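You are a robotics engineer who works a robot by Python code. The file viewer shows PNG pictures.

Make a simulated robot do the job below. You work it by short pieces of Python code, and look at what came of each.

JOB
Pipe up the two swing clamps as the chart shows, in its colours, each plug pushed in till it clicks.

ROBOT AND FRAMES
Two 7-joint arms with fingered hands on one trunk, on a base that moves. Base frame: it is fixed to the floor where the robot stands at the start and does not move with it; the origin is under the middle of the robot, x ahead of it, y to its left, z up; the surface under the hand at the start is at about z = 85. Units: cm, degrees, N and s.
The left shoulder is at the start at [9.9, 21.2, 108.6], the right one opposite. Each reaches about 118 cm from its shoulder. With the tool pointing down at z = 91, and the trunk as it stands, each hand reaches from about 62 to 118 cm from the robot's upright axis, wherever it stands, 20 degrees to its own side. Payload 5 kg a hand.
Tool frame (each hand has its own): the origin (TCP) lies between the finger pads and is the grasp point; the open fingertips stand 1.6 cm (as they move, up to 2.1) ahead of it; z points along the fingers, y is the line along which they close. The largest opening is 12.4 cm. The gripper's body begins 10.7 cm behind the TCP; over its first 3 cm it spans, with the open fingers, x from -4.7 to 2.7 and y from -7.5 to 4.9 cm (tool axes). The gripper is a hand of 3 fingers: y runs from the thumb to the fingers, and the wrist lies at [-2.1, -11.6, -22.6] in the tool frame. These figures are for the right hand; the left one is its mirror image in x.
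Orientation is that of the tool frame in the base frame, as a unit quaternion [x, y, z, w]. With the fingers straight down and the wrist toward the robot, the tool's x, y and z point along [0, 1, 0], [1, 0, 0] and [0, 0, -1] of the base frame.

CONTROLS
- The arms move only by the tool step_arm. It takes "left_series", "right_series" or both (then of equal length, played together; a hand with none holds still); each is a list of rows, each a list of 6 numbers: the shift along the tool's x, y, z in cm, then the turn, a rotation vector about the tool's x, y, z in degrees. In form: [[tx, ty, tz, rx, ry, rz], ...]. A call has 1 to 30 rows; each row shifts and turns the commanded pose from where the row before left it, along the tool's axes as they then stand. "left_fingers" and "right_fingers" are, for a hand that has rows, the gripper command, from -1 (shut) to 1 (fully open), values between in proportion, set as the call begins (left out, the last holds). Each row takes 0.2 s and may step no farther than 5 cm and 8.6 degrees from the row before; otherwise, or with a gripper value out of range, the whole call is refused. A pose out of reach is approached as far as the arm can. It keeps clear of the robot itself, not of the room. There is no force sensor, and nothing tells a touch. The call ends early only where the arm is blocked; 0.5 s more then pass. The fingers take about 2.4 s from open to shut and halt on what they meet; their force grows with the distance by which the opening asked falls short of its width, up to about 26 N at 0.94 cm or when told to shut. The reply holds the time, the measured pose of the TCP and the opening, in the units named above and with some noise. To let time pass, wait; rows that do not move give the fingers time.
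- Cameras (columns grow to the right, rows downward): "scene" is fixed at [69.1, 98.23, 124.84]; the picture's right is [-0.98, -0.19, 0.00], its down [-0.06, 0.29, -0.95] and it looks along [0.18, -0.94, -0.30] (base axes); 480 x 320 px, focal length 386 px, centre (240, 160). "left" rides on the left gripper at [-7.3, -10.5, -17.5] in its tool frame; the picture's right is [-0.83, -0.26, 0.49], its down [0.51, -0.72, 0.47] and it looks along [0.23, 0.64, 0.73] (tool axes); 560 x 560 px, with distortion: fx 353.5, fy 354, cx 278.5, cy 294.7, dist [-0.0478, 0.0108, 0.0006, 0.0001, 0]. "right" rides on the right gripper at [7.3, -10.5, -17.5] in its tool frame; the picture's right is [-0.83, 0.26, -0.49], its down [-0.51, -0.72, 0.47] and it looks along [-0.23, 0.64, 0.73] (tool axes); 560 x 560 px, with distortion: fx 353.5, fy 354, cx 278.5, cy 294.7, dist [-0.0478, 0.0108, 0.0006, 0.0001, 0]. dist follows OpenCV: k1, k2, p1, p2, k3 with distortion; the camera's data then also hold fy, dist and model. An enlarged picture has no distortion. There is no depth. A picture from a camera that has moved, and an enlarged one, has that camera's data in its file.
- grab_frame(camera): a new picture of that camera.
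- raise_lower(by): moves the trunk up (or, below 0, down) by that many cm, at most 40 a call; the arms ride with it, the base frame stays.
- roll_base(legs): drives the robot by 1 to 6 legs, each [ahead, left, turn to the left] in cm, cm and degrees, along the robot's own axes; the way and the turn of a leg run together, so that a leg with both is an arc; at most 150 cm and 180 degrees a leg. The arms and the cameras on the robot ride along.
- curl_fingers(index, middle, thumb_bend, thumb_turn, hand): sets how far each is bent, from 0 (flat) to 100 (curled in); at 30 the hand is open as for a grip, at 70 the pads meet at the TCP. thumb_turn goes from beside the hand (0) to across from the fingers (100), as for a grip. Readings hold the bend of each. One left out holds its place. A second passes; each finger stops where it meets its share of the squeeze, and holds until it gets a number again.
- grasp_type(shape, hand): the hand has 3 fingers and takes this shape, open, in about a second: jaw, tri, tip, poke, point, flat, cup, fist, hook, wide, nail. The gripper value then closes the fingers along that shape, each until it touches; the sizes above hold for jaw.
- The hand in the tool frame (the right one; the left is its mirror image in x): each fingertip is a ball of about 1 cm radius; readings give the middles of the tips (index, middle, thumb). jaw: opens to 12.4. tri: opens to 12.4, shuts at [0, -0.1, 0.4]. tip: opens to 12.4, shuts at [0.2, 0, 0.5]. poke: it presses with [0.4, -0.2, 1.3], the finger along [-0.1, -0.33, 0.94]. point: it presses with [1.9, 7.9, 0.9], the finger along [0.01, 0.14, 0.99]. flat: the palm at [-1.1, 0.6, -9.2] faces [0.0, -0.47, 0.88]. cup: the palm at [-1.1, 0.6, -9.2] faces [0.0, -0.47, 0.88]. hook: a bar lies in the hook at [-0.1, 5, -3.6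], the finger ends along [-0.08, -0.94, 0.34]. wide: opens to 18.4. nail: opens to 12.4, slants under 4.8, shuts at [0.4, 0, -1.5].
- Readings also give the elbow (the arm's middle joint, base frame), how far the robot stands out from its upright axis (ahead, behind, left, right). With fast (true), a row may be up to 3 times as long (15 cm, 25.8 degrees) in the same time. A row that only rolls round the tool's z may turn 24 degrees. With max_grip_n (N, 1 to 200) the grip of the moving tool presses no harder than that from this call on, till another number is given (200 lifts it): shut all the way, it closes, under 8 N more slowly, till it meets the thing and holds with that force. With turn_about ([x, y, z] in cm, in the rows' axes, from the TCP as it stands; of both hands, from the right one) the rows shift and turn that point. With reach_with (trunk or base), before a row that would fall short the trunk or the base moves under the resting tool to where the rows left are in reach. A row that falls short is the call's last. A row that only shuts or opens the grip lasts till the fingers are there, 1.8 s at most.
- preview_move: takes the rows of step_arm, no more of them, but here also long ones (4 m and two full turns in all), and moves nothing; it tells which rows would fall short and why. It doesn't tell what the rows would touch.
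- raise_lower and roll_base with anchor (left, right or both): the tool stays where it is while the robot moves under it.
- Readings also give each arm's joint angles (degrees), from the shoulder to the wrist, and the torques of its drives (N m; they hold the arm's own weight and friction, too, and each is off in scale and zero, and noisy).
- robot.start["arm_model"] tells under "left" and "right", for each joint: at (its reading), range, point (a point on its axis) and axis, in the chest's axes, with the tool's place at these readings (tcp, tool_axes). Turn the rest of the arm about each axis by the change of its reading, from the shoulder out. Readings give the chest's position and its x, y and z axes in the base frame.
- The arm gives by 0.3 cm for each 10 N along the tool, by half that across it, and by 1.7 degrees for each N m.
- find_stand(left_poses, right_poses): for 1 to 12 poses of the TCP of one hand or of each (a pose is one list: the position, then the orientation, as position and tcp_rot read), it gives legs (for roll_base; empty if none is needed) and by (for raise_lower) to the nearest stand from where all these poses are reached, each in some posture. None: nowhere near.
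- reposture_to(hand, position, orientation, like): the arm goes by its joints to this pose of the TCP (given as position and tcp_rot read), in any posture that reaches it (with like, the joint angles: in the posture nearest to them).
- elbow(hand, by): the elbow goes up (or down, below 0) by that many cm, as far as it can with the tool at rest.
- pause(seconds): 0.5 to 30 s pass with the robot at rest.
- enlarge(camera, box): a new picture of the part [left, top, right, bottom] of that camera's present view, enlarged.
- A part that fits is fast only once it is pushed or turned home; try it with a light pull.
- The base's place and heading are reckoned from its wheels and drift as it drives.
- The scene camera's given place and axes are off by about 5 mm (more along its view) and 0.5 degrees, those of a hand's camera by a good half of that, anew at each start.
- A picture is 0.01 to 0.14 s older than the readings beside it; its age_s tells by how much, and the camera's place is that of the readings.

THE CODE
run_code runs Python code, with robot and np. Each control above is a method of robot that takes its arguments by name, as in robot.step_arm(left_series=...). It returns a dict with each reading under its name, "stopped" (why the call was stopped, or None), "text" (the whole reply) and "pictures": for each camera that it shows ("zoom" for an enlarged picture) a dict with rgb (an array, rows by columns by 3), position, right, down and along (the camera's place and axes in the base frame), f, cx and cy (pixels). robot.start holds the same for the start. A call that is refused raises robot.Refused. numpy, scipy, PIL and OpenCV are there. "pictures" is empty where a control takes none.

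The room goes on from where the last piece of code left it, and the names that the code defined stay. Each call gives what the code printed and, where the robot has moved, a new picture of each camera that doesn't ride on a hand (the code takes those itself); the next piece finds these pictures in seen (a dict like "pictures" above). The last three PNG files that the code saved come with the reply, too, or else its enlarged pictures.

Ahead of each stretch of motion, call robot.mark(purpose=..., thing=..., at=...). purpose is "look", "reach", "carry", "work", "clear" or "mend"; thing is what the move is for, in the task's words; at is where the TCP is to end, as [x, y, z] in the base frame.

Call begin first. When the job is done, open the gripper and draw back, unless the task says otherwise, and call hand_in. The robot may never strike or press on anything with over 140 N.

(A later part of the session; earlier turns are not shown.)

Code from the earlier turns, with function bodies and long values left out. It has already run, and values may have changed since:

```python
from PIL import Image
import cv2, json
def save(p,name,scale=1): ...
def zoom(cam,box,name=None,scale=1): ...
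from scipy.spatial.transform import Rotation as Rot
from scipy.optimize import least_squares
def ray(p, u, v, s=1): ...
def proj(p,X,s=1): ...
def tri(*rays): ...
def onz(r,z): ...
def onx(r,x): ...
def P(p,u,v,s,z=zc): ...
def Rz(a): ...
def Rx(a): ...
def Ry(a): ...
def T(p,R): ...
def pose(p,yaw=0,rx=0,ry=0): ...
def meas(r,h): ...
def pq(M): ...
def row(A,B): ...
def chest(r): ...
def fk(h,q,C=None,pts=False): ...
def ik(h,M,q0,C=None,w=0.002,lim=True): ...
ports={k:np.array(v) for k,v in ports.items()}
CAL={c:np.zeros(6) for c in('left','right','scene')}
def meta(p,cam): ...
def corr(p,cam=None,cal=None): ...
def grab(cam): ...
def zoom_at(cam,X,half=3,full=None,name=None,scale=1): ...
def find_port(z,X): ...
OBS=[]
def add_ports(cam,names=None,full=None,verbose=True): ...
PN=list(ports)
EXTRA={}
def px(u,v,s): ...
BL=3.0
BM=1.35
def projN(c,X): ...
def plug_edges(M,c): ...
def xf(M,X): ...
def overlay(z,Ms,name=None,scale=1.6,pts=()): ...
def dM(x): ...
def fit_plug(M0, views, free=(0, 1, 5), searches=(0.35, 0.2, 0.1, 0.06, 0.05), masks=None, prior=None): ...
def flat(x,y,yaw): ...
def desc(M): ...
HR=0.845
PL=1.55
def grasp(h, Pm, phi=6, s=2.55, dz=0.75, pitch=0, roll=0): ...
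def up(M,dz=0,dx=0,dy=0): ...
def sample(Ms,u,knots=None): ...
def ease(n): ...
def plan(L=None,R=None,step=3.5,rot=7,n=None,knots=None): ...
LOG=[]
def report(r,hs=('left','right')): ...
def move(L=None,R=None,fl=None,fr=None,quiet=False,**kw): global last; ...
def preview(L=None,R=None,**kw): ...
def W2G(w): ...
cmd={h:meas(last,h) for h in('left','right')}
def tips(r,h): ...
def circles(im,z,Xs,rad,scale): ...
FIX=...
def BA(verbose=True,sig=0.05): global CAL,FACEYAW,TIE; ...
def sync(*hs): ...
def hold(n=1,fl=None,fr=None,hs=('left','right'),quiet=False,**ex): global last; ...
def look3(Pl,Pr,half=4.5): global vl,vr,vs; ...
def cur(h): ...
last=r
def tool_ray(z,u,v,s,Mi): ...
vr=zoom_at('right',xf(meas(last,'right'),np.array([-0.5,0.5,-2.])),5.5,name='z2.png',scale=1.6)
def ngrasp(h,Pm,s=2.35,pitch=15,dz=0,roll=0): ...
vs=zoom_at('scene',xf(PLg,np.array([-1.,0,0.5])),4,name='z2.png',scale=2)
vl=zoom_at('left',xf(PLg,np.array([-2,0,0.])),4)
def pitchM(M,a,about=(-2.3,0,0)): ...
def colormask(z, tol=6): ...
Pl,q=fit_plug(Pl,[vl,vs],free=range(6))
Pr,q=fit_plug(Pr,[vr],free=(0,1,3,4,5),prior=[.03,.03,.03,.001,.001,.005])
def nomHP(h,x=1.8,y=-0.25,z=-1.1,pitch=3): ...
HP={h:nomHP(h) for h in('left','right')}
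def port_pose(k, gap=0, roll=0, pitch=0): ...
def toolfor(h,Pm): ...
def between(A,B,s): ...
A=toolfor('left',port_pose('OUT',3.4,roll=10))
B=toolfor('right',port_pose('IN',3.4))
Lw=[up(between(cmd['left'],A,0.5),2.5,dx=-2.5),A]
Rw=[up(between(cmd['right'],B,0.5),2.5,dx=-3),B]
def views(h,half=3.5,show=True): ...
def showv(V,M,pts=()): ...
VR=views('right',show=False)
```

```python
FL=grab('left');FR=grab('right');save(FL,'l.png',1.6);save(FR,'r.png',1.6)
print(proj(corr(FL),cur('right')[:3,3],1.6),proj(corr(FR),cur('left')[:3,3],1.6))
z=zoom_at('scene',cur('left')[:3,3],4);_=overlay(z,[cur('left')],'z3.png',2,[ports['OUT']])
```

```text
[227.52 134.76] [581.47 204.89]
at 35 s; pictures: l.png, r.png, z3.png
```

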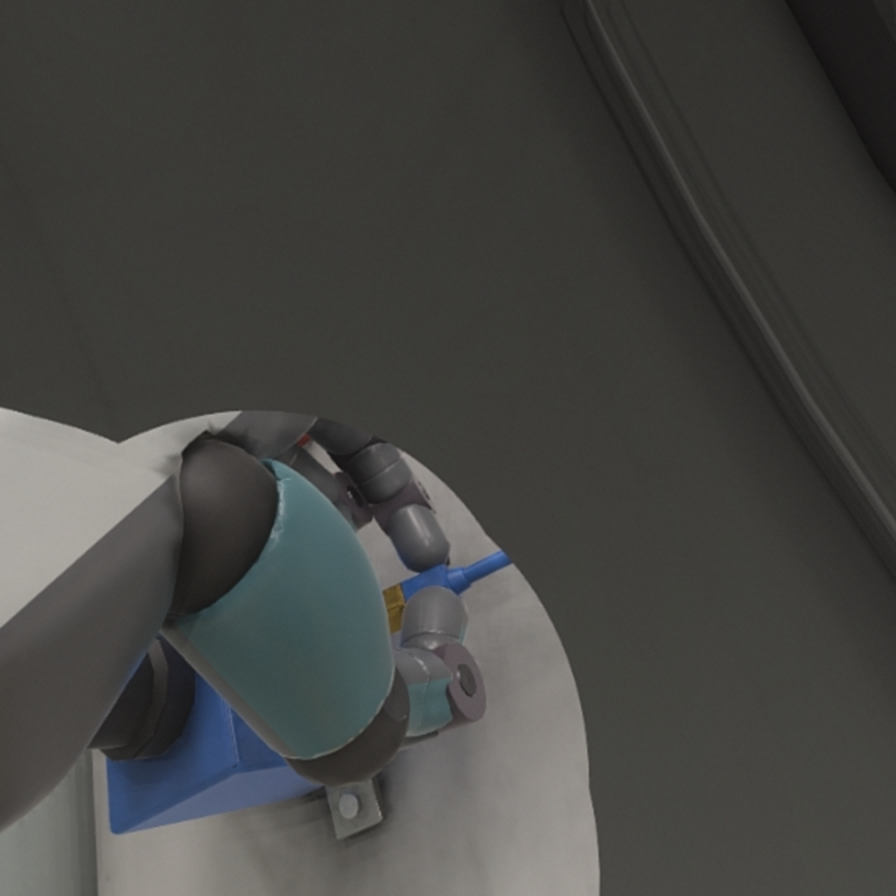

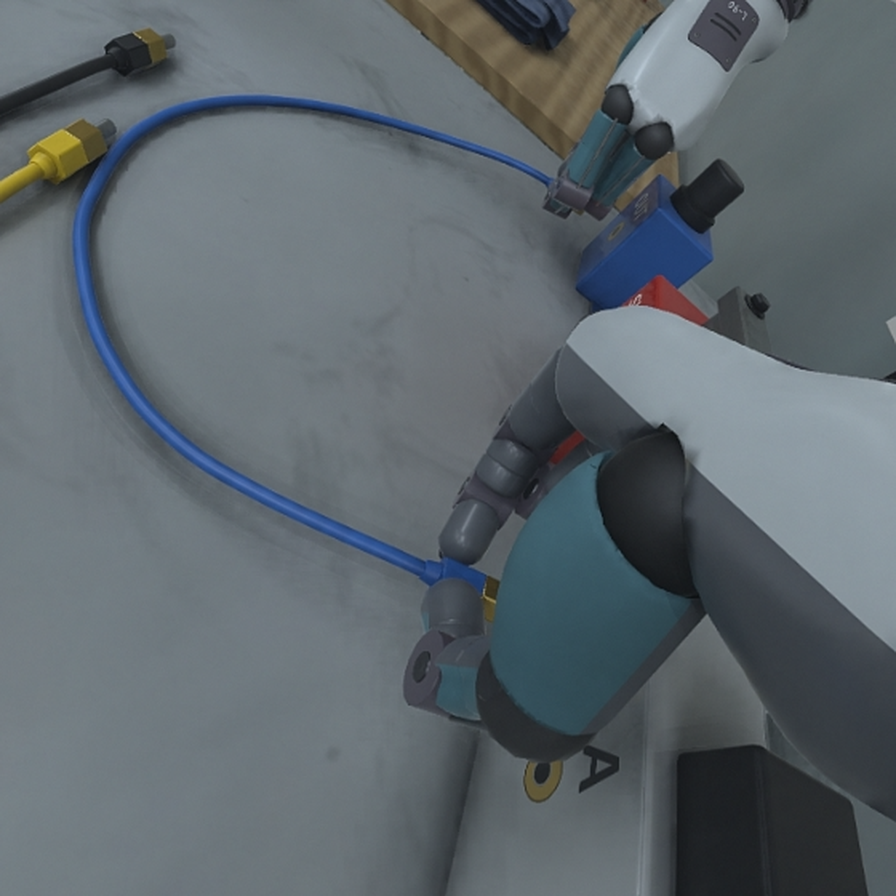

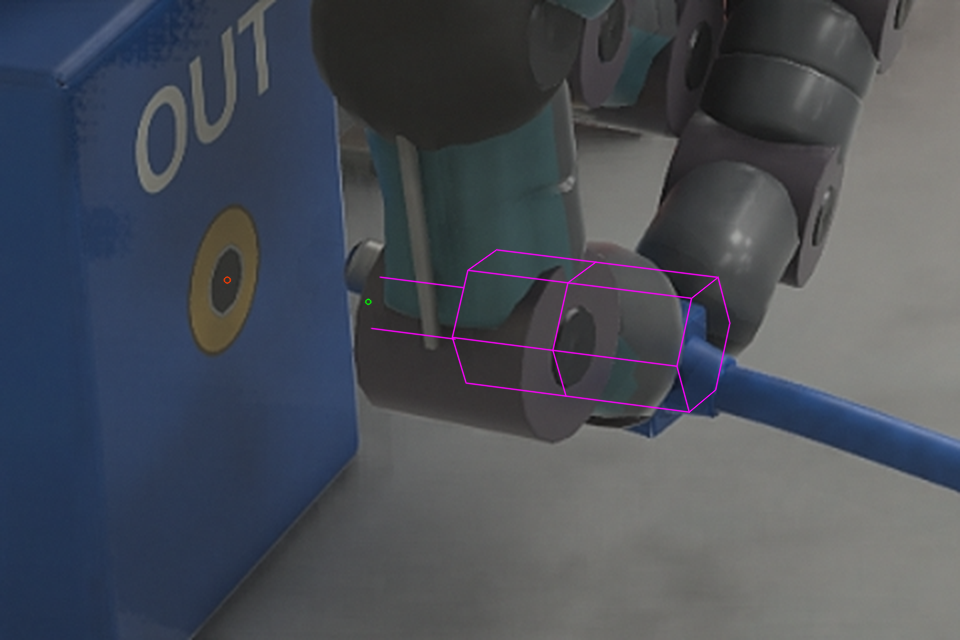

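```python
VL=views('left',2.8,show=False)
for k,nm,s in(('own','z1.png',1.6),('other','z2.png',1.6),('scene','z3.png',2)): save(VL[k],nm,s)
add_ports('right',full=FR);add_ports('scene',['OUT'])
for o in OBS[-4:]:
    c=corr(o[1]);print(o[0],o[1]['cam'],(o[2]-proj(c,ports[o[0]]))*((ports[o[0]]-c['position'])@c['along'])/c['f'])
```

```text
right []
scene ['OUT']
B left [-0.01 -0.05]
GS right [ 0.03 -0.  ]
GF right [ 0.02 -0.  ]
OUT scene [-0.01  0.01]
at 35 s; pictures: z1.png, z2.png, z3.png
```

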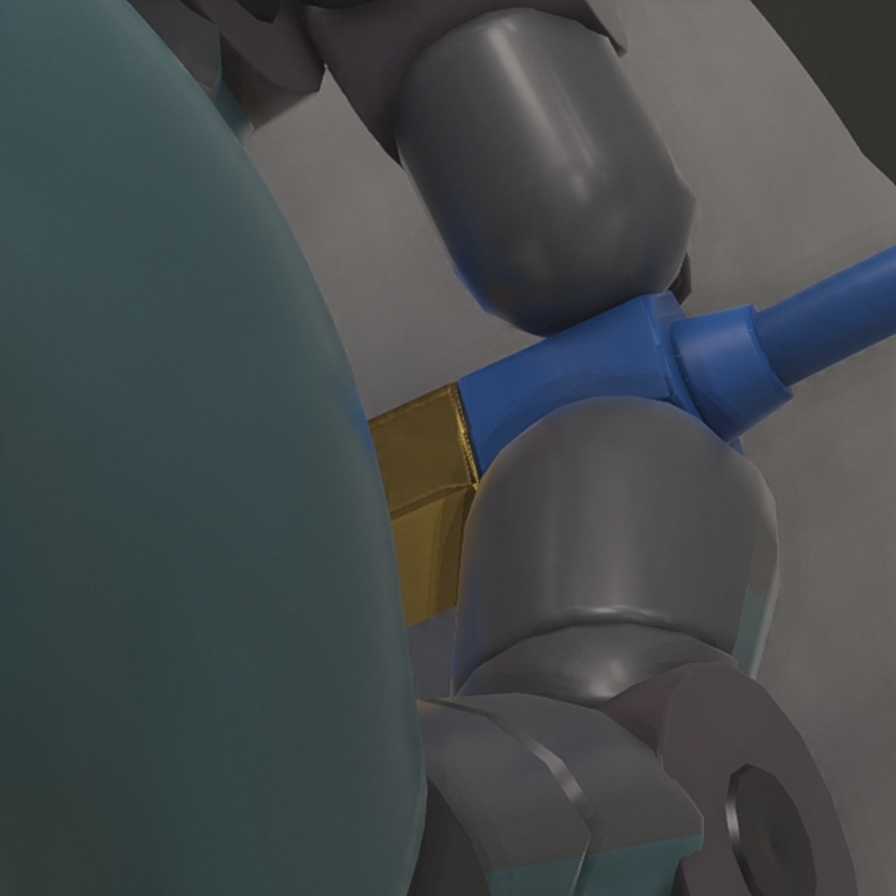

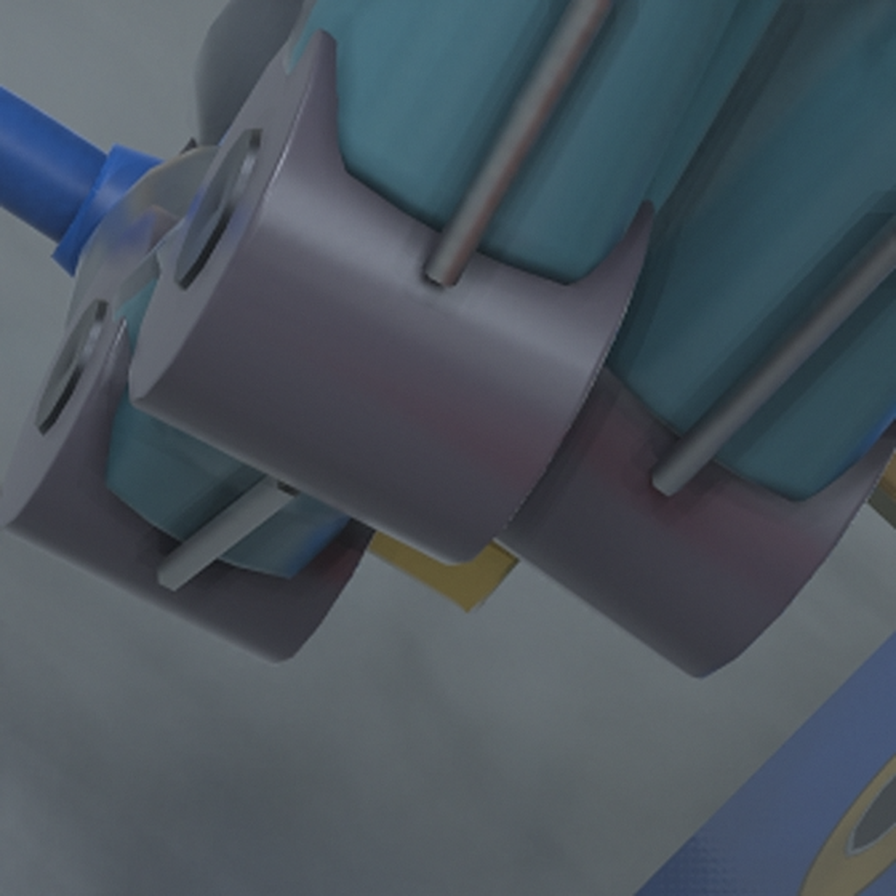

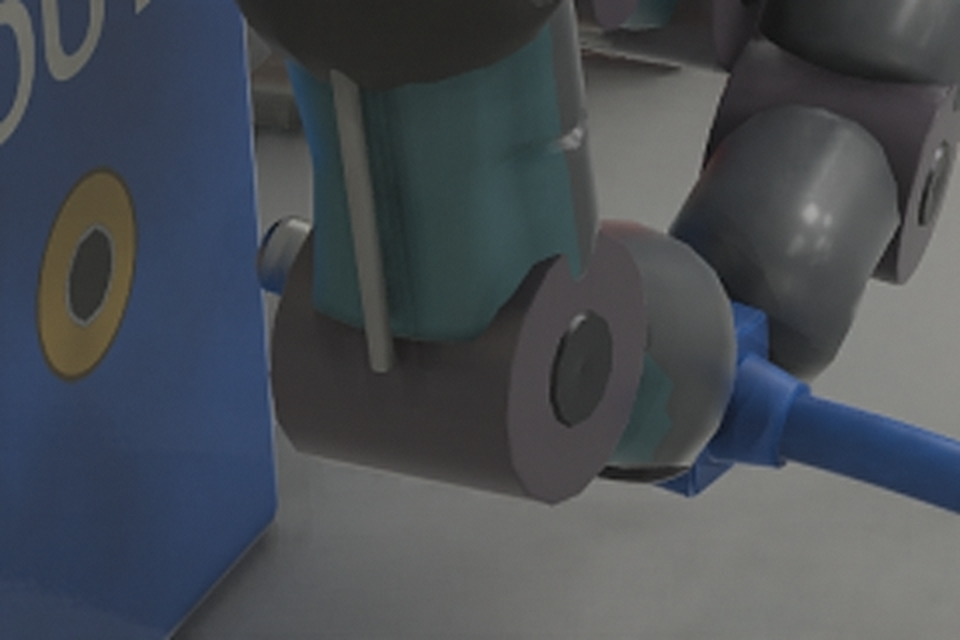

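```python
BOOT=0.62
def LM(n):
    if n=='tip': return np.array([PL,0,0.])
    if n=='boot': return np.array([-BL-BOOT,0,0.])
    x={'f':0,'m':-BM,'r':-BL}[n[0]];a=np.radians(60*int(n[1]));return np.array([x,HR*np.cos(a),HR*np.sin(a)])
def fit_marks(M0,V,marks,soff=0.1,verbose=True,prior=(.5,.5,.5,15,15,15)):
    # marks: view -> {landmark:(u,v)} or {'eK':(u,v)} a point on long edge K; each hand camera may be shifted by about soff
    keys=list(marks);sc={k:(2 if V[k]['cam']=='scene' else 1.6) for k in keys};cs={k:corr(V[k]) for k in keys}
    def f(x):
        M=M0@T([-2.3,0,0],np.eye(3))@dM(x[:6])@T([2.3,0,0],np.eye(3));r=[]
        for j,k in enumerate(keys):
            c=cs[k];off=x[6+3*j:9+3*j];ppc=c['f']/((M[:3,3]-c['position'])@c['along'])
            for n,uv in marks[k].items():
                uv=px(*uv,sc[k])
                if n[0]=='e':
                    a,b=projN(c,xf(M,np.array([LM('f'+n[1]),LM('r'+n[1])]))+off);t=(b-a)/np.linalg.norm(b-a)
                    r.append((t[0]*(uv-a)[1]-t[1]*(uv-a)[0])/ppc/.03)
                else: r+=list((projN(c,xf(M,LM(n))+off)-uv)/ppc/.03)
            r+=list(off/(0.01 if V[k]['cam']=='scene' else soff))
        return np.r_[r,x[:6]/np.array(prior)]
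    s=least_squares(f,np.zeros(6+3*len(keys)),loss='soft_l1',f_scale=1.5);x=s.x
    M=M0@T([-2.3,0,0],np.eye(3))@dM(x[:6])@T([2.3,0,0],np.eye(3))
    if verbose:
        print(desc(M),'tip',xf(M,LM('tip')));print(' res',s.fun.round(1));print(' offs',{k:x[6+3*j:9+3*j] for j,k in enumerate(keys)},'sd',np.sqrt(np.diag(np.linalg.inv(s.jac.T@s.jac)))[:6])
    return M,{k:x[6+3*j:9+3*j] for j,k in enumerate(keys)}
Pl,off=fit_marks(cur('left'),VL,dict(own=dict(m2=(457,381),m1=(476,486),r2=(647,294),r3=(669,293),boot=(772,352),e2=(370,420),e1=(391,518),e0=(408,627),e0b=(457,605)),
   scene=dict(tip=(277,253),boot=(793,426),r5=(690,495),r2=(767,314)),other=dict(boot=(85,208),f4=(469,611))))
showv(VL,Pl,[ports['OUT']]);print(np.linalg.inv(meas(last,'left'))@Pl,ports['OUT'])
```

```text
front [94.89 37.69 89.76] yaw -5.8 pitch 10.5 tip [96.4  37.53 90.04]
 res [-2.   1.  -1.4 -0.5  0.3  0.1  1.  -0.3  0.9 -0.2 -0.2 -0.3  0.4  0.3 -0.6  2.  -2.9 -2.2 -0.5  0.3  0.2  1.1  0.6 -0.2  0.1 -0.1 -0.1  0.1 -1.1 -1.5  0.6
  1.1  1.9  0.1  0.1  0.5  0.2 -0.5  0.1 -0.7 -0. ]
 offs {'own': array([-0.06,  0.2 , -0.29]), 'scene': array([-0., -0.,  0.]), 'other': array([0.19, 0.01, 0.01])} sd [0.05 0.1  0.04 1.76 0.44 0.73]
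[[ 0.99  0.01 -0.14  2.03]
 [ 0.01 -1.    0.03 -0.3 ]
 [-0.14 -0.03 -0.99 -1.27]
 [ 0.    0.    0.    1.  ]] [98.2  37.42 89.58]
at 35 s; pictures: z1.png, z2.png, z3.png
```

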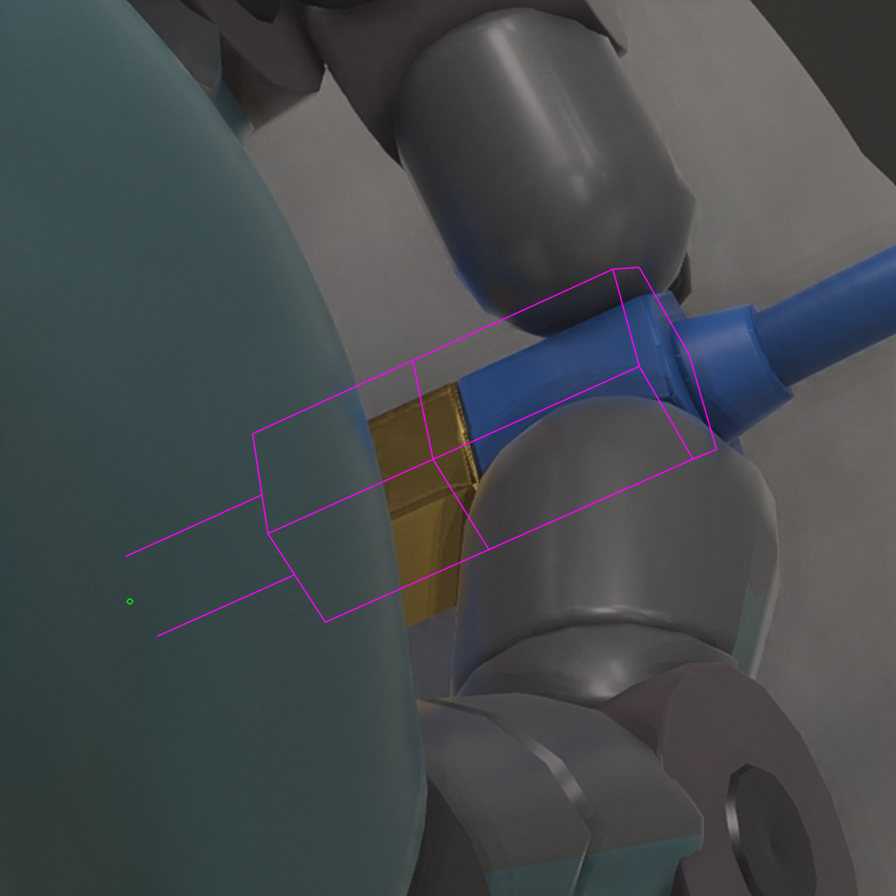

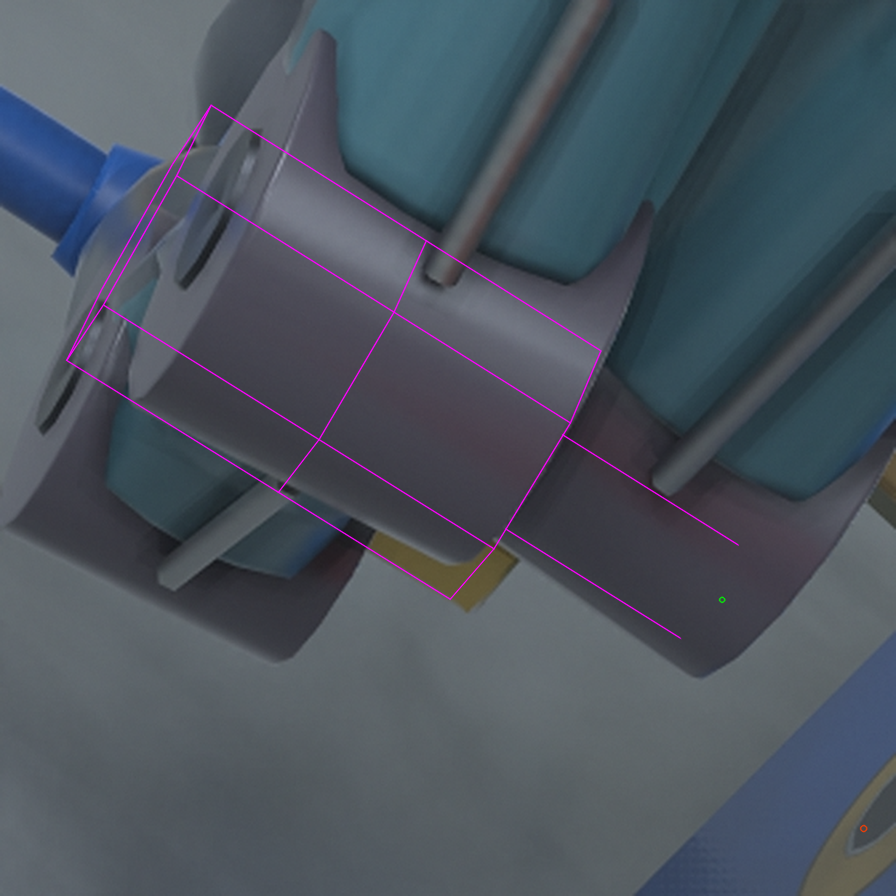

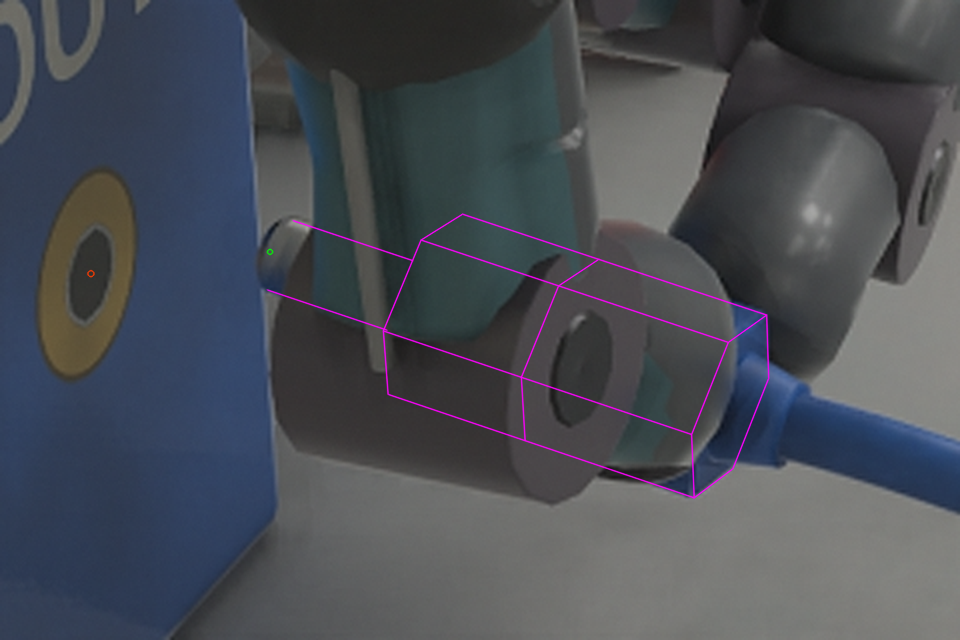

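```python
zo=zoom_at('right',ports['OUT'],2.0);overlay(zo,[],'z1.png',1.6,[ports['OUT']])
za=zoom_at('right',ports['A'],2.0);overlay(za,[],'z2.png',1.6,[ports['A']])
tl=tips(last,'left')
a=circles(overlay(VL['own'],[],None,1.0),VL['own'],tl[[0,2]],0.88,1.0)
b=circles(overlay(VL['scene'],[],None,1.75),VL['scene'],tl[[0,2]],0.88,1.75)
Image.fromarray(np.hstack([a,b])).save('z3.png')
```

```text
at 35 s; pictures: z1.png, z2.png, z3.png
```

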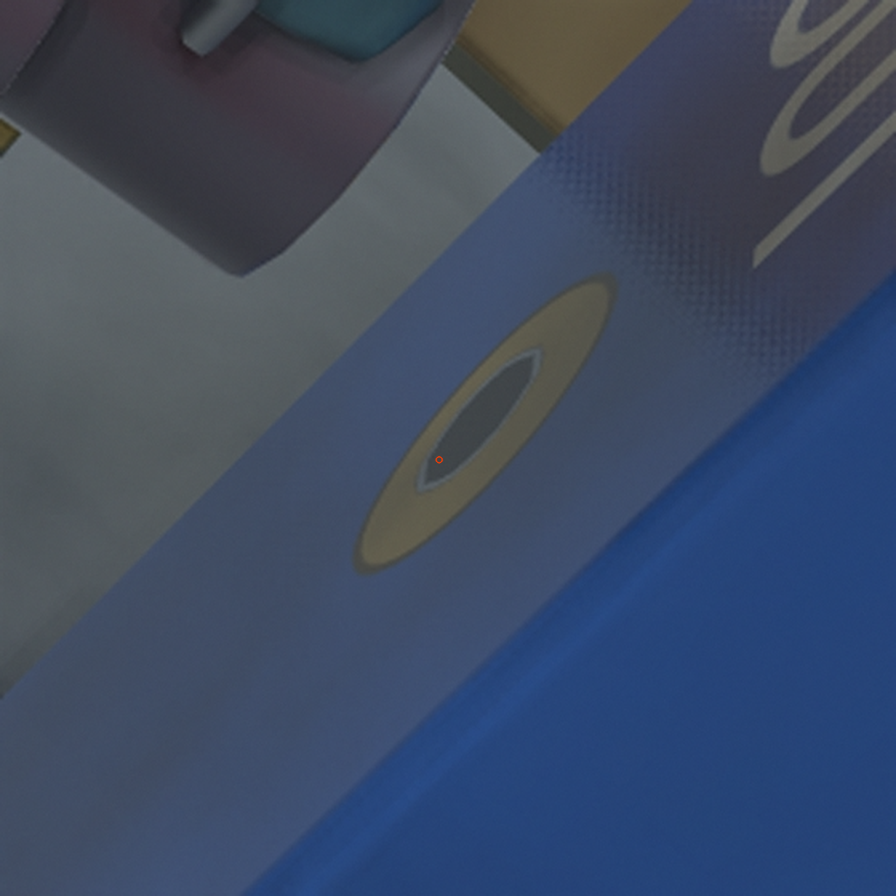

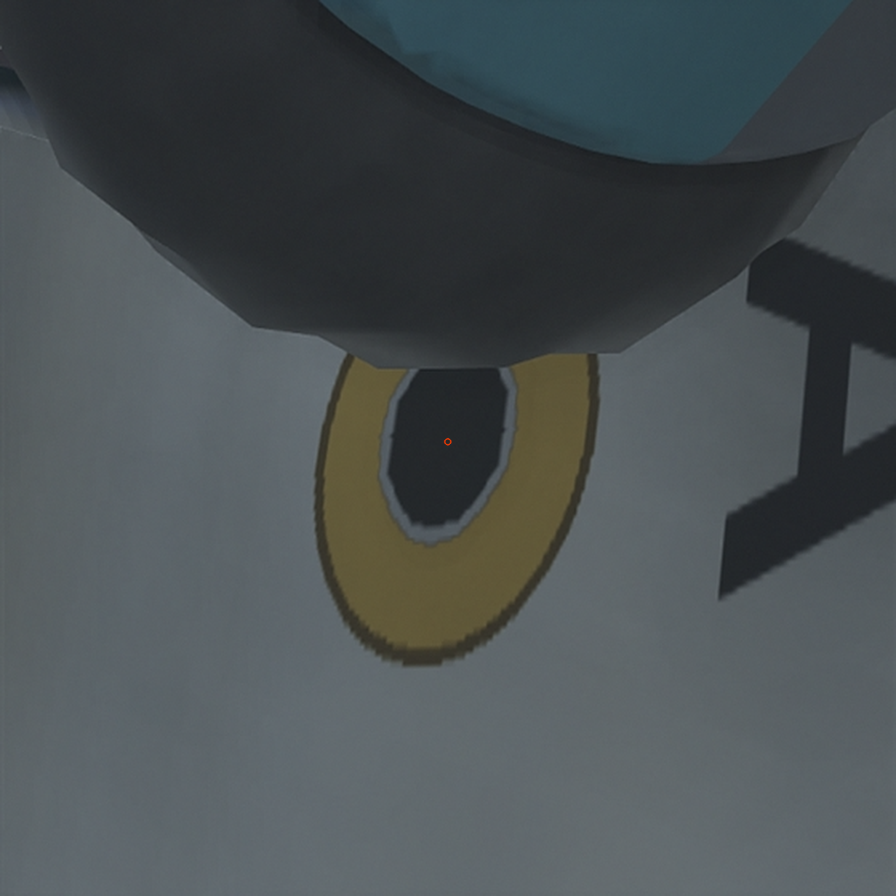

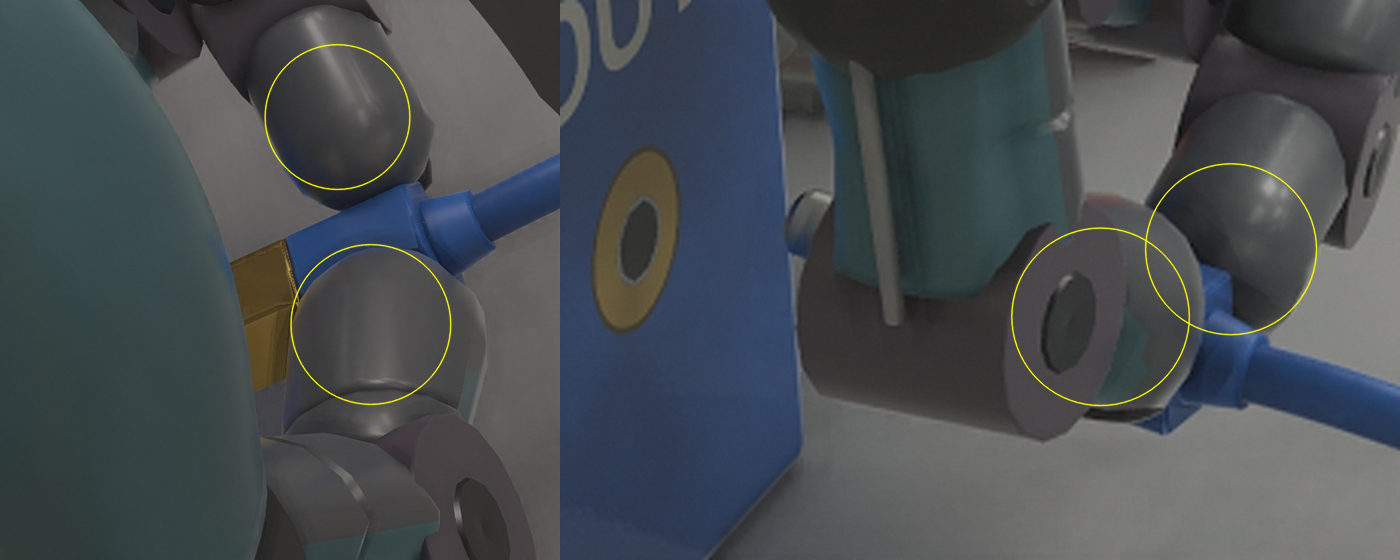

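```python
OBS.append(('OUT',meta(zo,'right'),px(479,421,1.6)));OBS.append(('A',meta(za,'right'),px(448,436,1.6)))
FIX=[(m,uv,X,0.15) for m,uv,X,_ in FIX]
FIX+=[(meta(VL['own'],'left'),px(353,133,1),tl[0],.15),(meta(VL['own'],'left'),px(388,338,1),tl[2],.15),(meta(VL['scene'],'scene'),px(1231-560,243,1.75),tl[0],.15),(meta(VL['scene'],'scene'),px(1102-560,308,1.75),tl[2],.15)]
PLUGS=[]  # [M0, [(meta, name, uv)]]
def add_plug(M,V,marks):
    PLUGS.append([M,[(meta(V[k],V[k]['cam']),n,px(*uv,2 if V[k]['cam']=='scene' else 1.6)) for k in marks for n,uv in marks[k].items()]])
add_plug(Pl,VL,dict(own=dict(m2=(457,381),m1=(476,486),r2=(647,294),r3=(669,293),boot=(772,352),e2=(370,420),e1=(391,518),e0=(408,627),e0b=(457,605)),
   scene=dict(tip=(277,253),boot=(793,426),r5=(690,495),r2=(767,314)),other=dict(boot=(85,208),f4=(469,611))))
STOP={}
def stopkey(m): return None if m['cam']=='scene' else (m['cam'],)+tuple(np.round(m['position'],2))
def BA(verbose=True,sig=0.03,sstop=0.08):
    global CAL,FACEYAW,TIE,STOP
    cams=['left','right','scene'];en=list(EXTRA)
    A=OBS+[(k,m,uv) for k in en for m,uv in EXTRA[k]];Bp=[(i,m,n,uv) for i,(M,l) in enumerate(PLUGS) for m,n,uv in l]
    ms=[o[1] for o in A]+[o[0] for o in FIX]+[o[1] for o in Bp];UV=np.array([o[2] for o in A]+[o[1] for o in FIX]+[o[3] for o in Bp])
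    SG=np.array([sig]*len(OBS)+[0.05]*(len(A)-len(OBS))+[o[3] for o in FIX]+[0.04]*len(Bp))
    sk=sorted({stopkey(m) for m in ms}-{None});si=np.array([len(sk) if stopkey(m) is None else sk.index(stopkey(m)) for m in ms])
    i1=31+3*len(en);i2=i1+6*len(PLUGS)
    x0=np.r_[np.concatenate([CAL[c] for c in cams]),95.95,0.061,89.55,[ports[k][1] for k in PN],np.concatenate([tri(*[ray(corr(m),*uv) for m,uv in EXTRA[k]])[0] for k in en]),np.zeros(6*len(PLUGS)+3*len(sk))]
    zero={c:np.zeros(6) for c in cams};cc=[corr(m,cal=zero) for m in ms]
    RC=np.array([np.array([c['right'],c['down'],c['along']]).T for c in cc]);PC=np.array([c['position'] for c in cc]);ci=np.array([cams.index(m['cam']) for m in ms])
    XY=(UV-np.array([[m['cx'],m['cy']] for m in ms]))/np.array([m['f'] for m in ms])[:,None]
    nb=len(A)+len(FIX);LMs=np.array([LM(o[2]) if o[2][0]!='e' else LM('m'+o[2][1]) for o in Bp]);pi=np.array([o[0] for o in Bp]);ise=np.array([o[2][0]=='e' for o in Bp])
    def unpack(x):
        PP={k:np.array([x[18]+x[19]*x[21+i],x[21+i],x[20]]) for i,k in enumerate(PN)}
        for i,k in enumerate(en): PP[k]=x[31+3*i:34+3*i]
        return PP,np.array([P_[0]@dM(x[i1+6*i:i1+6*i+6]) for i,P_ in enumerate(PLUGS)])
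    def f(x):
        PP,Ms=unpack(x);X=np.vstack([[PP[o[0]] for o in A],[o[2] for o in FIX],np.einsum('nij,nj->ni',Ms[pi,:3,:3],LMs)+Ms[pi,:3,3]])
        D=x[:18].reshape(3,6);Rd=Rot.from_rotvec(D[:,3:],degrees=True).as_matrix();O=np.vstack([x[i2:].reshape(-1,3),np.zeros(3)])[si]
        O[len(A):nb]=0
        Y=np.einsum('nji,nj->ni',RC,X-PC-O)-D[ci,:3];Y=np.einsum('nji,nj->ni',Rd[ci],Y)
        res=(Y[:,:2]-XY*Y[:,2:])
        ax=np.einsum('nji,nj->ni',RC[nb:],Ms[pi,:3,0]);t=ax[:,:2]-XY[nb:]*ax[:,2:];t/=np.linalg.norm(t,axis=1)[:,None]
        res[nb:]-=ise[:,None]*t*(res[nb:]*t).sum(1)[:,None]
        return np.r_[(res/SG[:,None]).ravel(),(D/np.array([.28,.28,.5])[:,None]).ravel(),x[i2:]/sstop,x[i1:i2]/np.tile([1,1,1,15,15,15],len(PLUGS))]
    s=least_squares(f,x0,loss='soft_l1',f_scale=2);x=s.x
    CAL={c:x[6*i:6*i+6] for i,c in enumerate(cams)};TIE,Ms=unpack(x)
    for k in PN: ports[k]=TIE[k]
    for P_,M in zip(PLUGS,Ms): P_[0]=M
    STOP={k:x[i2+3*i:i2+3*i+3] for i,k in enumerate(sk)}
    rr=f(x)[:2*len(ms)].reshape(-1,2)*SG[:,None];FACEYAW=-np.degrees(np.arctan(x[19]))
    if verbose:
        cov=np.linalg.inv(s.jac.T@s.jac);sd=np.sqrt(np.diag(cov))
        print('rms',rr.std().round(3),'max',np.abs(rr).max().round(3),'n',len(rr),'faceyaw',round(FACEYAW,2))
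        for c in cams: print(c,CAL[c])
        print('; '.join('%s %s'%(k,TIE[k]) for k in PN));print('stops',np.array(list(STOP.values())).T)
        print('last plug',desc(Ms[-1]),'tip',xf(Ms[-1],LM('tip')),'sd',sd[i2-6:i2],'res',np.abs(rr[nb:][pi==len(PLUGS)-1]).max(1))
    return rr
rr=BA();print(rr[len(OBS)+2*len(EXTRA):][:len(FIX)].T)
Pl=PLUGS[-1][0];print(np.linalg.inv(meas(last,'left'))@Pl);showv(VL,Pl,[ports['OUT']])
```

```text
rms 0.046 max 0.236 n 79 faceyaw -3.48
left [ 0.18 -0.17  0.26  0.09 -0.19  0.09]
right [ 0.02 -0.05 -0.23  0.05 -0.05 -0.01]
scene [ 0.52 -0.16 -0.24  0.22 -0.32 -0.07]
OUT [98.18 37.66 89.55]; RS [97.23 22.08 89.55]; RF [96.94 17.29 89.55]; IN [95.97  1.31 89.55]; A [95.68 -3.48 89.55]; B [95.39 -8.27 89.55]; C [ 95.1  -13.06  89.55]; D [ 94.81 -17.84  89.55]; GS [ 93.83 -33.82  89.55]; GF [ 93.54 -38.6   89.55]
stops [[ 0.04 -0.1   0.02  0.06 -0.01 -0.04 -0.03]
 [ 0.    0.03 -0.1  -0.03 -0.01  0.05  0.01]
 [ 0.07 -0.17  0.06  0.1   0.01 -0.03 -0.04]]
last plug front [94.96 37.64 89.58] yaw -5.7 pitch 10.5 tip [96.48 37.48 89.86] sd [0.06 0.09 0.08 2.24 0.57 0.74] res [0.05 0.01 0.03 0.03 0.01 0.04 0.03 0.01 0.01 0.11 0.13 0.13 0.14 0.17 0.24]
[[ 0.16  0.14  0.06 -0.   -0.07  0.08  0.15 -0.02 -0.02  0.04  0.03]
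 [ 0.06  0.04  0.07  0.07  0.1  -0.1  -0.03 -0.11 -0.07 -0.05 -0.04]]
[[ 0.99  0.01 -0.14  2.09]
 [ 0.01 -1.    0.03 -0.22]
 [-0.14 -0.03 -0.99 -1.1 ]
 [ 0.    0.    0.    1.  ]]
at 35 s; pictures: z1.png, z2.png, z3.png
```

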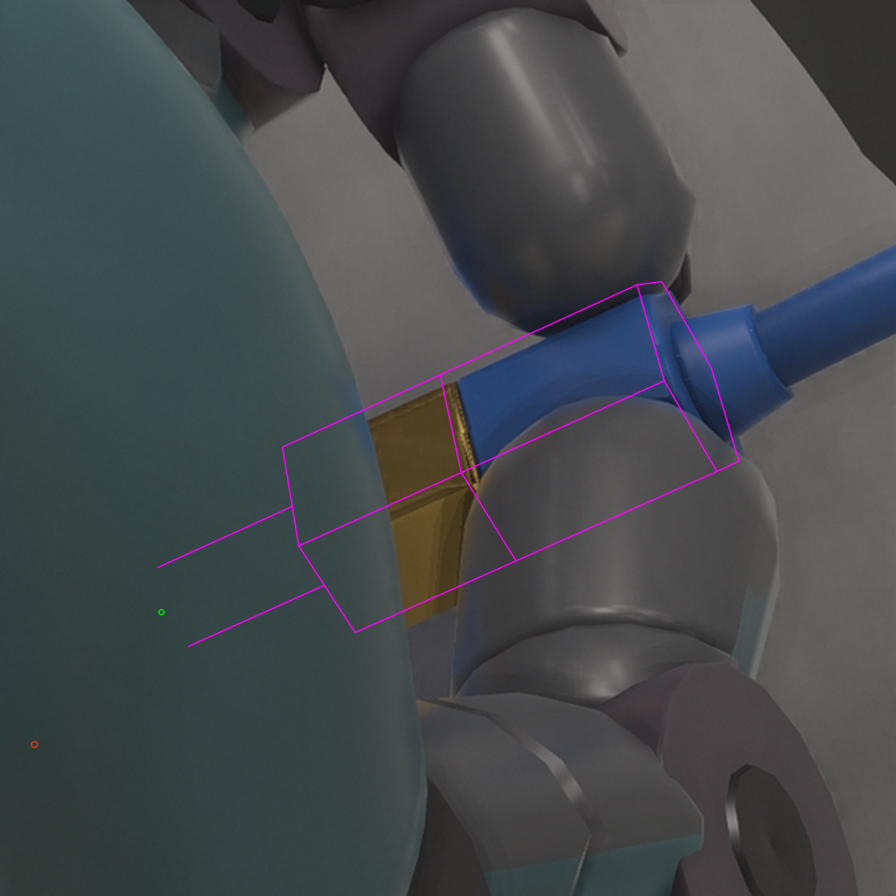

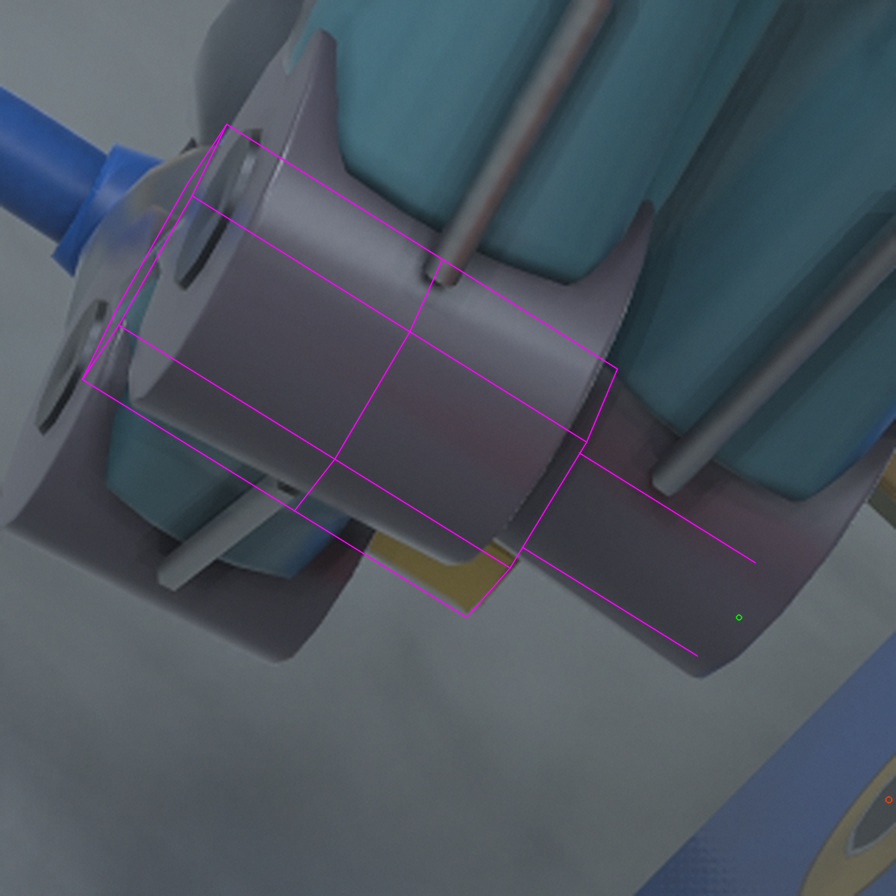

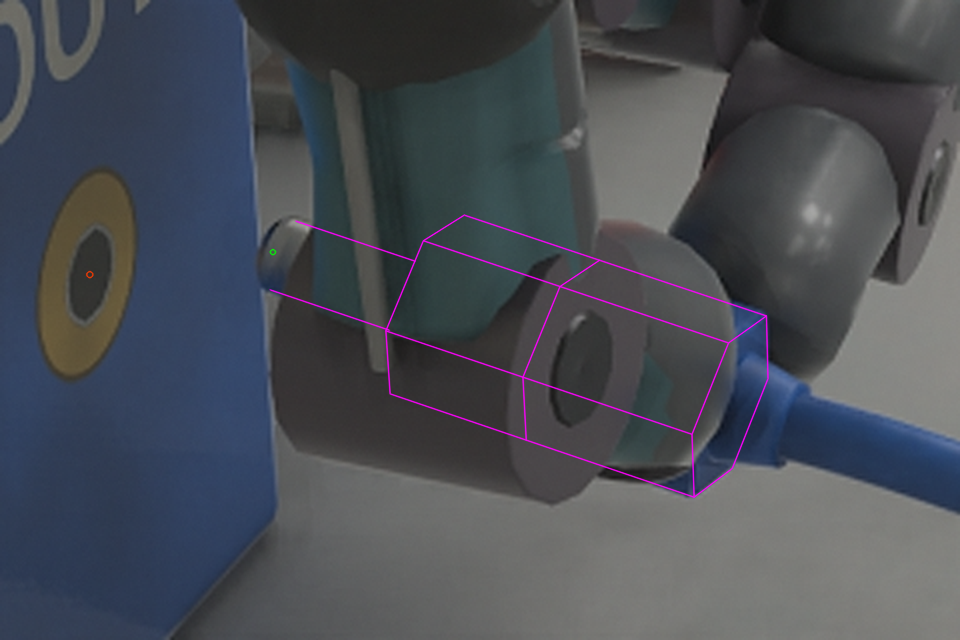

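```python
HP['left']=np.linalg.inv(meas(last,'left'))@Pl
def pframe(k): return T(ports[k],Rz(FACEYAW))
def inport(k,M):
    N=np.linalg.inv(pframe(k))@M;t=xf(N,LM('tip'))
    return 'in %s: tip %s front %s yaw %.1f pitch %.1f'%(k,t,N[:3,3],np.degrees(np.arctan2(N[1,0],N[0,0])),np.degrees(np.arcsin(N[2,0])))
def aim(h,k,depth,pitch=None,dy=0,dz=0,yaw=0,roll=0):
    # tool pose that puts the pin tip at that depth, with the least turn that gives the pitch and yaw asked
    Pm=cur(h);F=pframe(k);a=Pm[:3,0]
    if pitch is None: pitch=np.degrees(np.arcsin(a[2]))
    b=F[:3,:3]@Rz(yaw)@Ry(-pitch)@np.array([1.,0,0]);ax=np.cross(a,b)
    Rn=Rot.from_rotvec(b*np.radians(roll)).as_matrix()@Rot.from_rotvec(ax/max(np.linalg.norm(ax),1e-9)*np.arccos(np.clip(a@b,-1,1))).as_matrix()@Pm[:3,:3]
    return T(xf(F,np.array([depth,dy,dz]))-Rn@LM('tip'),Rn)@np.linalg.inv(HP[h])
print(inport('OUT',cur('left')))
robot.mark(purpose='work',thing='blue plug into filter OUT',at=list(map(float,aim('left','OUT',1.55,0)[:3,3])))
sync('left')
r=move(L=[aim('left','OUT',-0.25,pitch=7)],step=0.7,rot=2)
print(inport('OUT',cur('left')))
VL=views('left',2.8,show=False);showv(VL,cur('left'),[ports['OUT']])
```

```text
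in OUT: tip [-1.69 -0.28  0.31] front [-3.21 -0.22  0.03] yaw -2.2 pitch 10.5
rows 4
left pos [94.49 37.84 88.11] err [ 0.2   0.04 -0.15] rot [ 0.09 -0.22 -0.26] w 0.69 tips [[-0.61, 1.18, -1.43], [1.28, -0.33, -7.0], [-0.39, -1.64, -1.6]] q [121.4, 29.4, -62.5, 32.4, 93.5, -99.7, -87.1]
t 36.7 stopped None chest [8.22, 0.01, 109.68]
in OUT: tip [-0.06  0.03 -0.14] front [-1.6   0.04 -0.33] yaw -0.3 pitch 7.2
at 37 s; pictures: scene, z1.png, z2.png, z3.png
```

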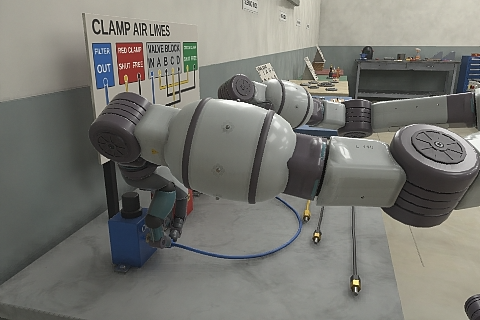

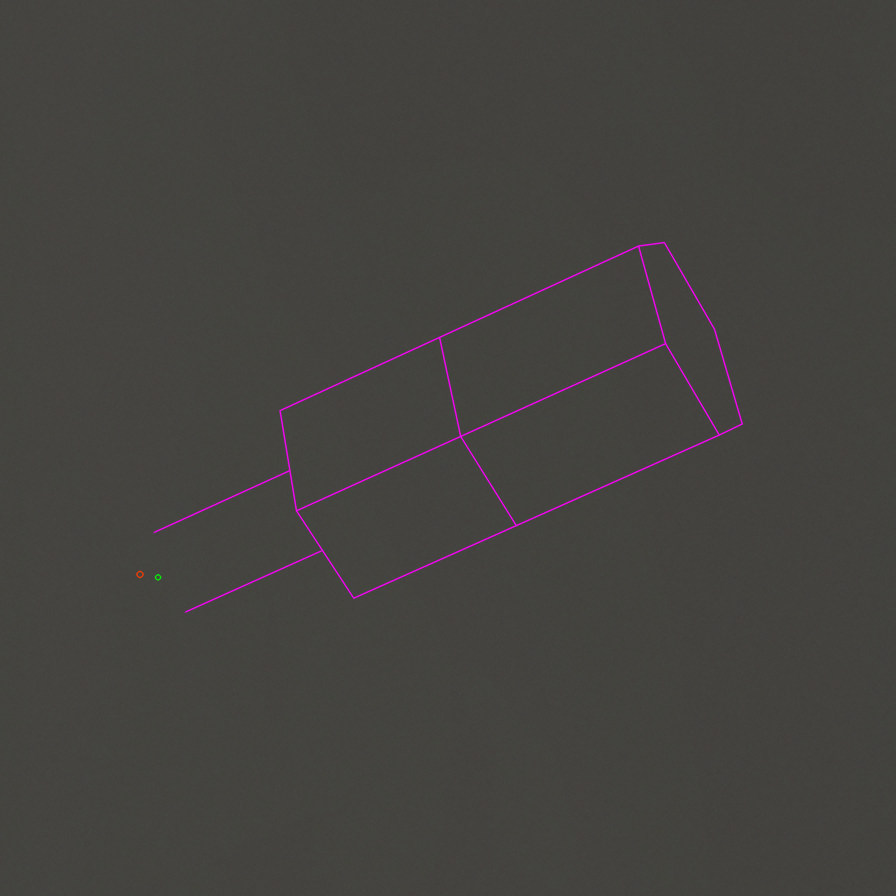

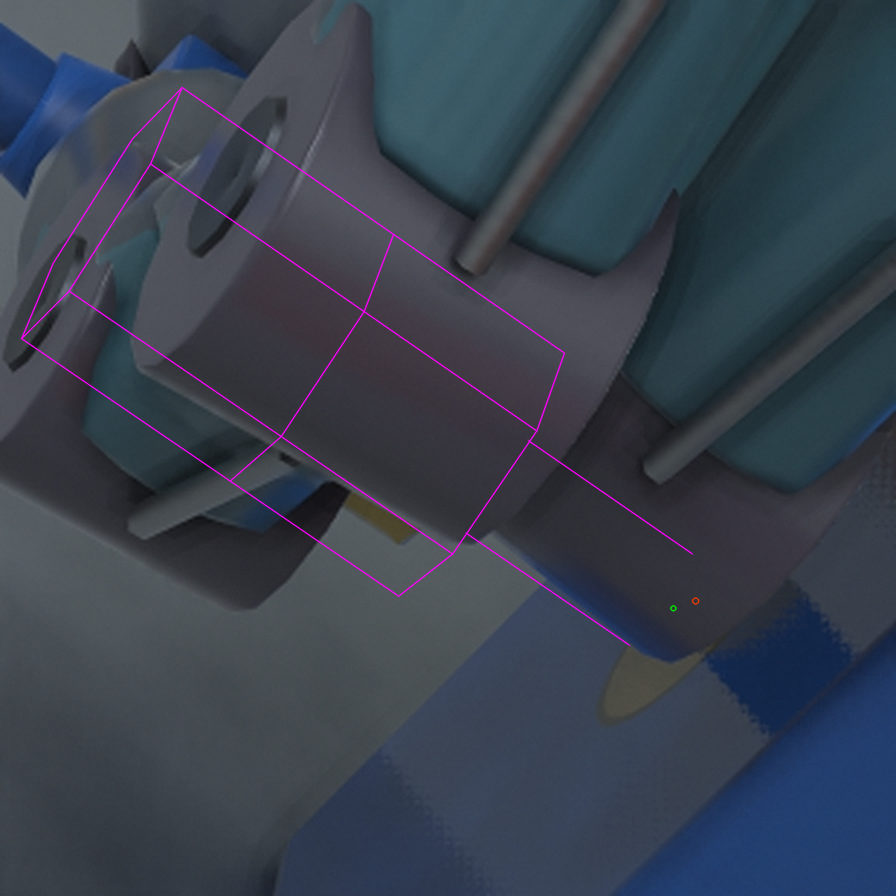

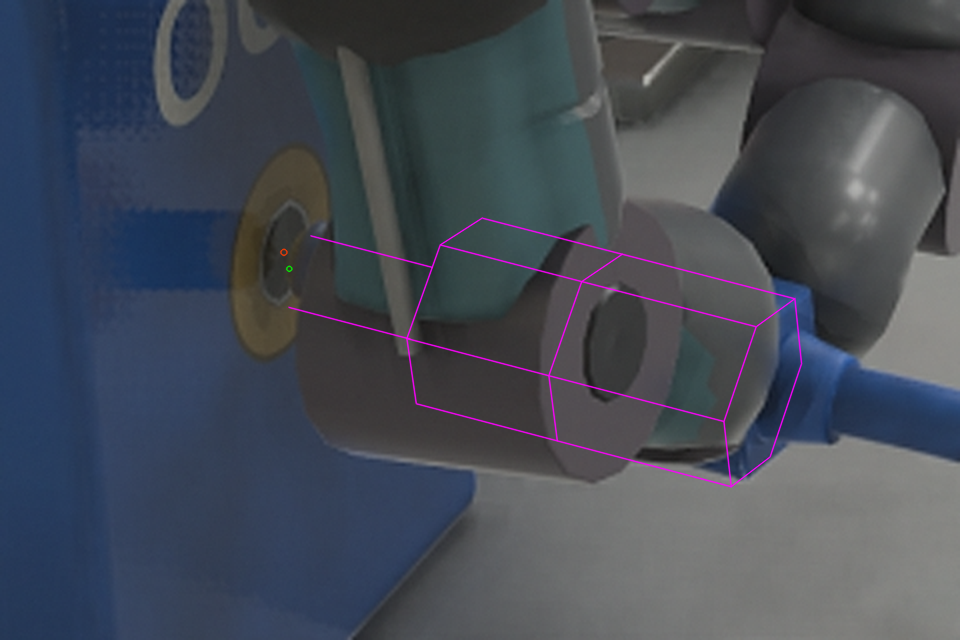

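```python
HP['left']=np.linalg.inv(cmd['left'])@(T([-0.0,0,0],np.eye(3))@cmd['left']@HP['left'])
def cur(h): return cmd[h]@HP[h]
def along(M,k,d,dy=0,dz=0):
    N=M.copy();N[:3,3]+=pframe(k)[:3,:3]@np.array([d,dy,dz]);return N
r=move(L=[along(cmd['left'],'OUT',0.7)],n=3)
print(inport('OUT',cur('left')),last['left_joint torques'],LOG[-2]['left_joint torques'])
VL=views('left',2.8,show=False);VL['own']=None;showv(VL,cur('left'),[ports['OUT']])
for h in('left','right'):
    print(h)
    for l in LOG:
        E=fk(h,l[h+'_joint angles'],chest(l));M=meas(l,h);print(l['time_s'],M[:3,3]-E[:3,3],Rot.from_matrix(M[:3,:3]@E[:3,:3].T).as_rotvec(degrees=True))
```

```text
rows 3
left pos [95.   37.81 88.32] err [0.01 0.05 0.06] rot [-0.02  0.25 -0.34] w 0.67 tips [[-0.61, 1.18, -1.43], [1.28, -0.33, -7.0], [-0.39, -1.64, -1.6]] q [122.6, 27.2, -62.8, 27.5, 93.0, -100.1, -89.3]
t 37.6 stopped None chest [8.2, -0.01, 109.68]
in OUT: tip [ 0.45 -0.    0.  ] front [-1.09  0.   -0.19] yaw -0.0 pitch 7.0 [49.25, 3.43, 6.55, 7.06, 0.11, 0.22, -0.21] [48.74, 3.58, 7.21, 7.27, 0.25, 0.03, -0.07]
left
9.8 [-0.15  0.02  0.01] [0.06 0.05 0.15]
10.9 [-0.15 -0.03  0.02] [-0.02  0.05  0.13]
11.7 [-0.17 -0.03  0.02] [-0.02  0.06  0.12]
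13.2 [0.07 0.05 0.07] [0.05 0.03 0.11]
14.8 [-0.14 -0.04 -0.04] [-0.01  0.12  0.1 ]
24.5 [-0.12 -0.07  0.12] [-0.06  0.02  0.01]
26.3 [ 0.05 -0.02 -0.19] [ 0.05 -0.03 -0.01]
29.3 [ 0.04 -0.02 -0.17] [-0.01  0.05  0.  ]
31.0 [-0.1  -0.04 -0.06] [-0.04 -0.05 -0.26]
35.4 [-0.01  0.19  0.02] [ 0.16 -0.11  0.05]
36.7 [ 0.19 -0.01 -0.08] [-0.07 -0.04  0.12]
37.6 [ 0.11 -0.01 -0.01] [-0.01  0.14 -0.09]
right
9.8 [-0.09  0.05  0.04] [0.07 0.21 0.06]
10.9 [-0.08 -0.06  0.02] [-0.03  0.01  0.04]
11.7 [-0.06 -0.06  0.13] [-0.02 -0.08  0.03]
13.2 [-0.04 -0.01  0.05] [-0.01 -0.04 -0.  ]
14.8 [-0.08  0.07 -0.09] [-0.02 -0.01  0.11]
24.5 [-0.08  0.15 -0.02] [-0.11  0.03  0.12]
26.3 [ 0.09 -0.09 -0.09] [-0.03  0.05  0.02]
29.3 [-0.06 -0.2  -0.2 ] [-0.01  0.09  0.  ]
31.0 [-0.05 -0.23  0.09] [-0.01  0.04  0.03]
35.4 [0.05 0.   0.1 ] [-0.12 -0.05  0.15]
36.7 [0.06 0.07 0.05] [-0.1  -0.07  0.12]
37.6 [0.07 0.05 0.05] [-0.11 -0.07  0.12]
at 38 s; pictures: scene, z2.png, z3.png
```

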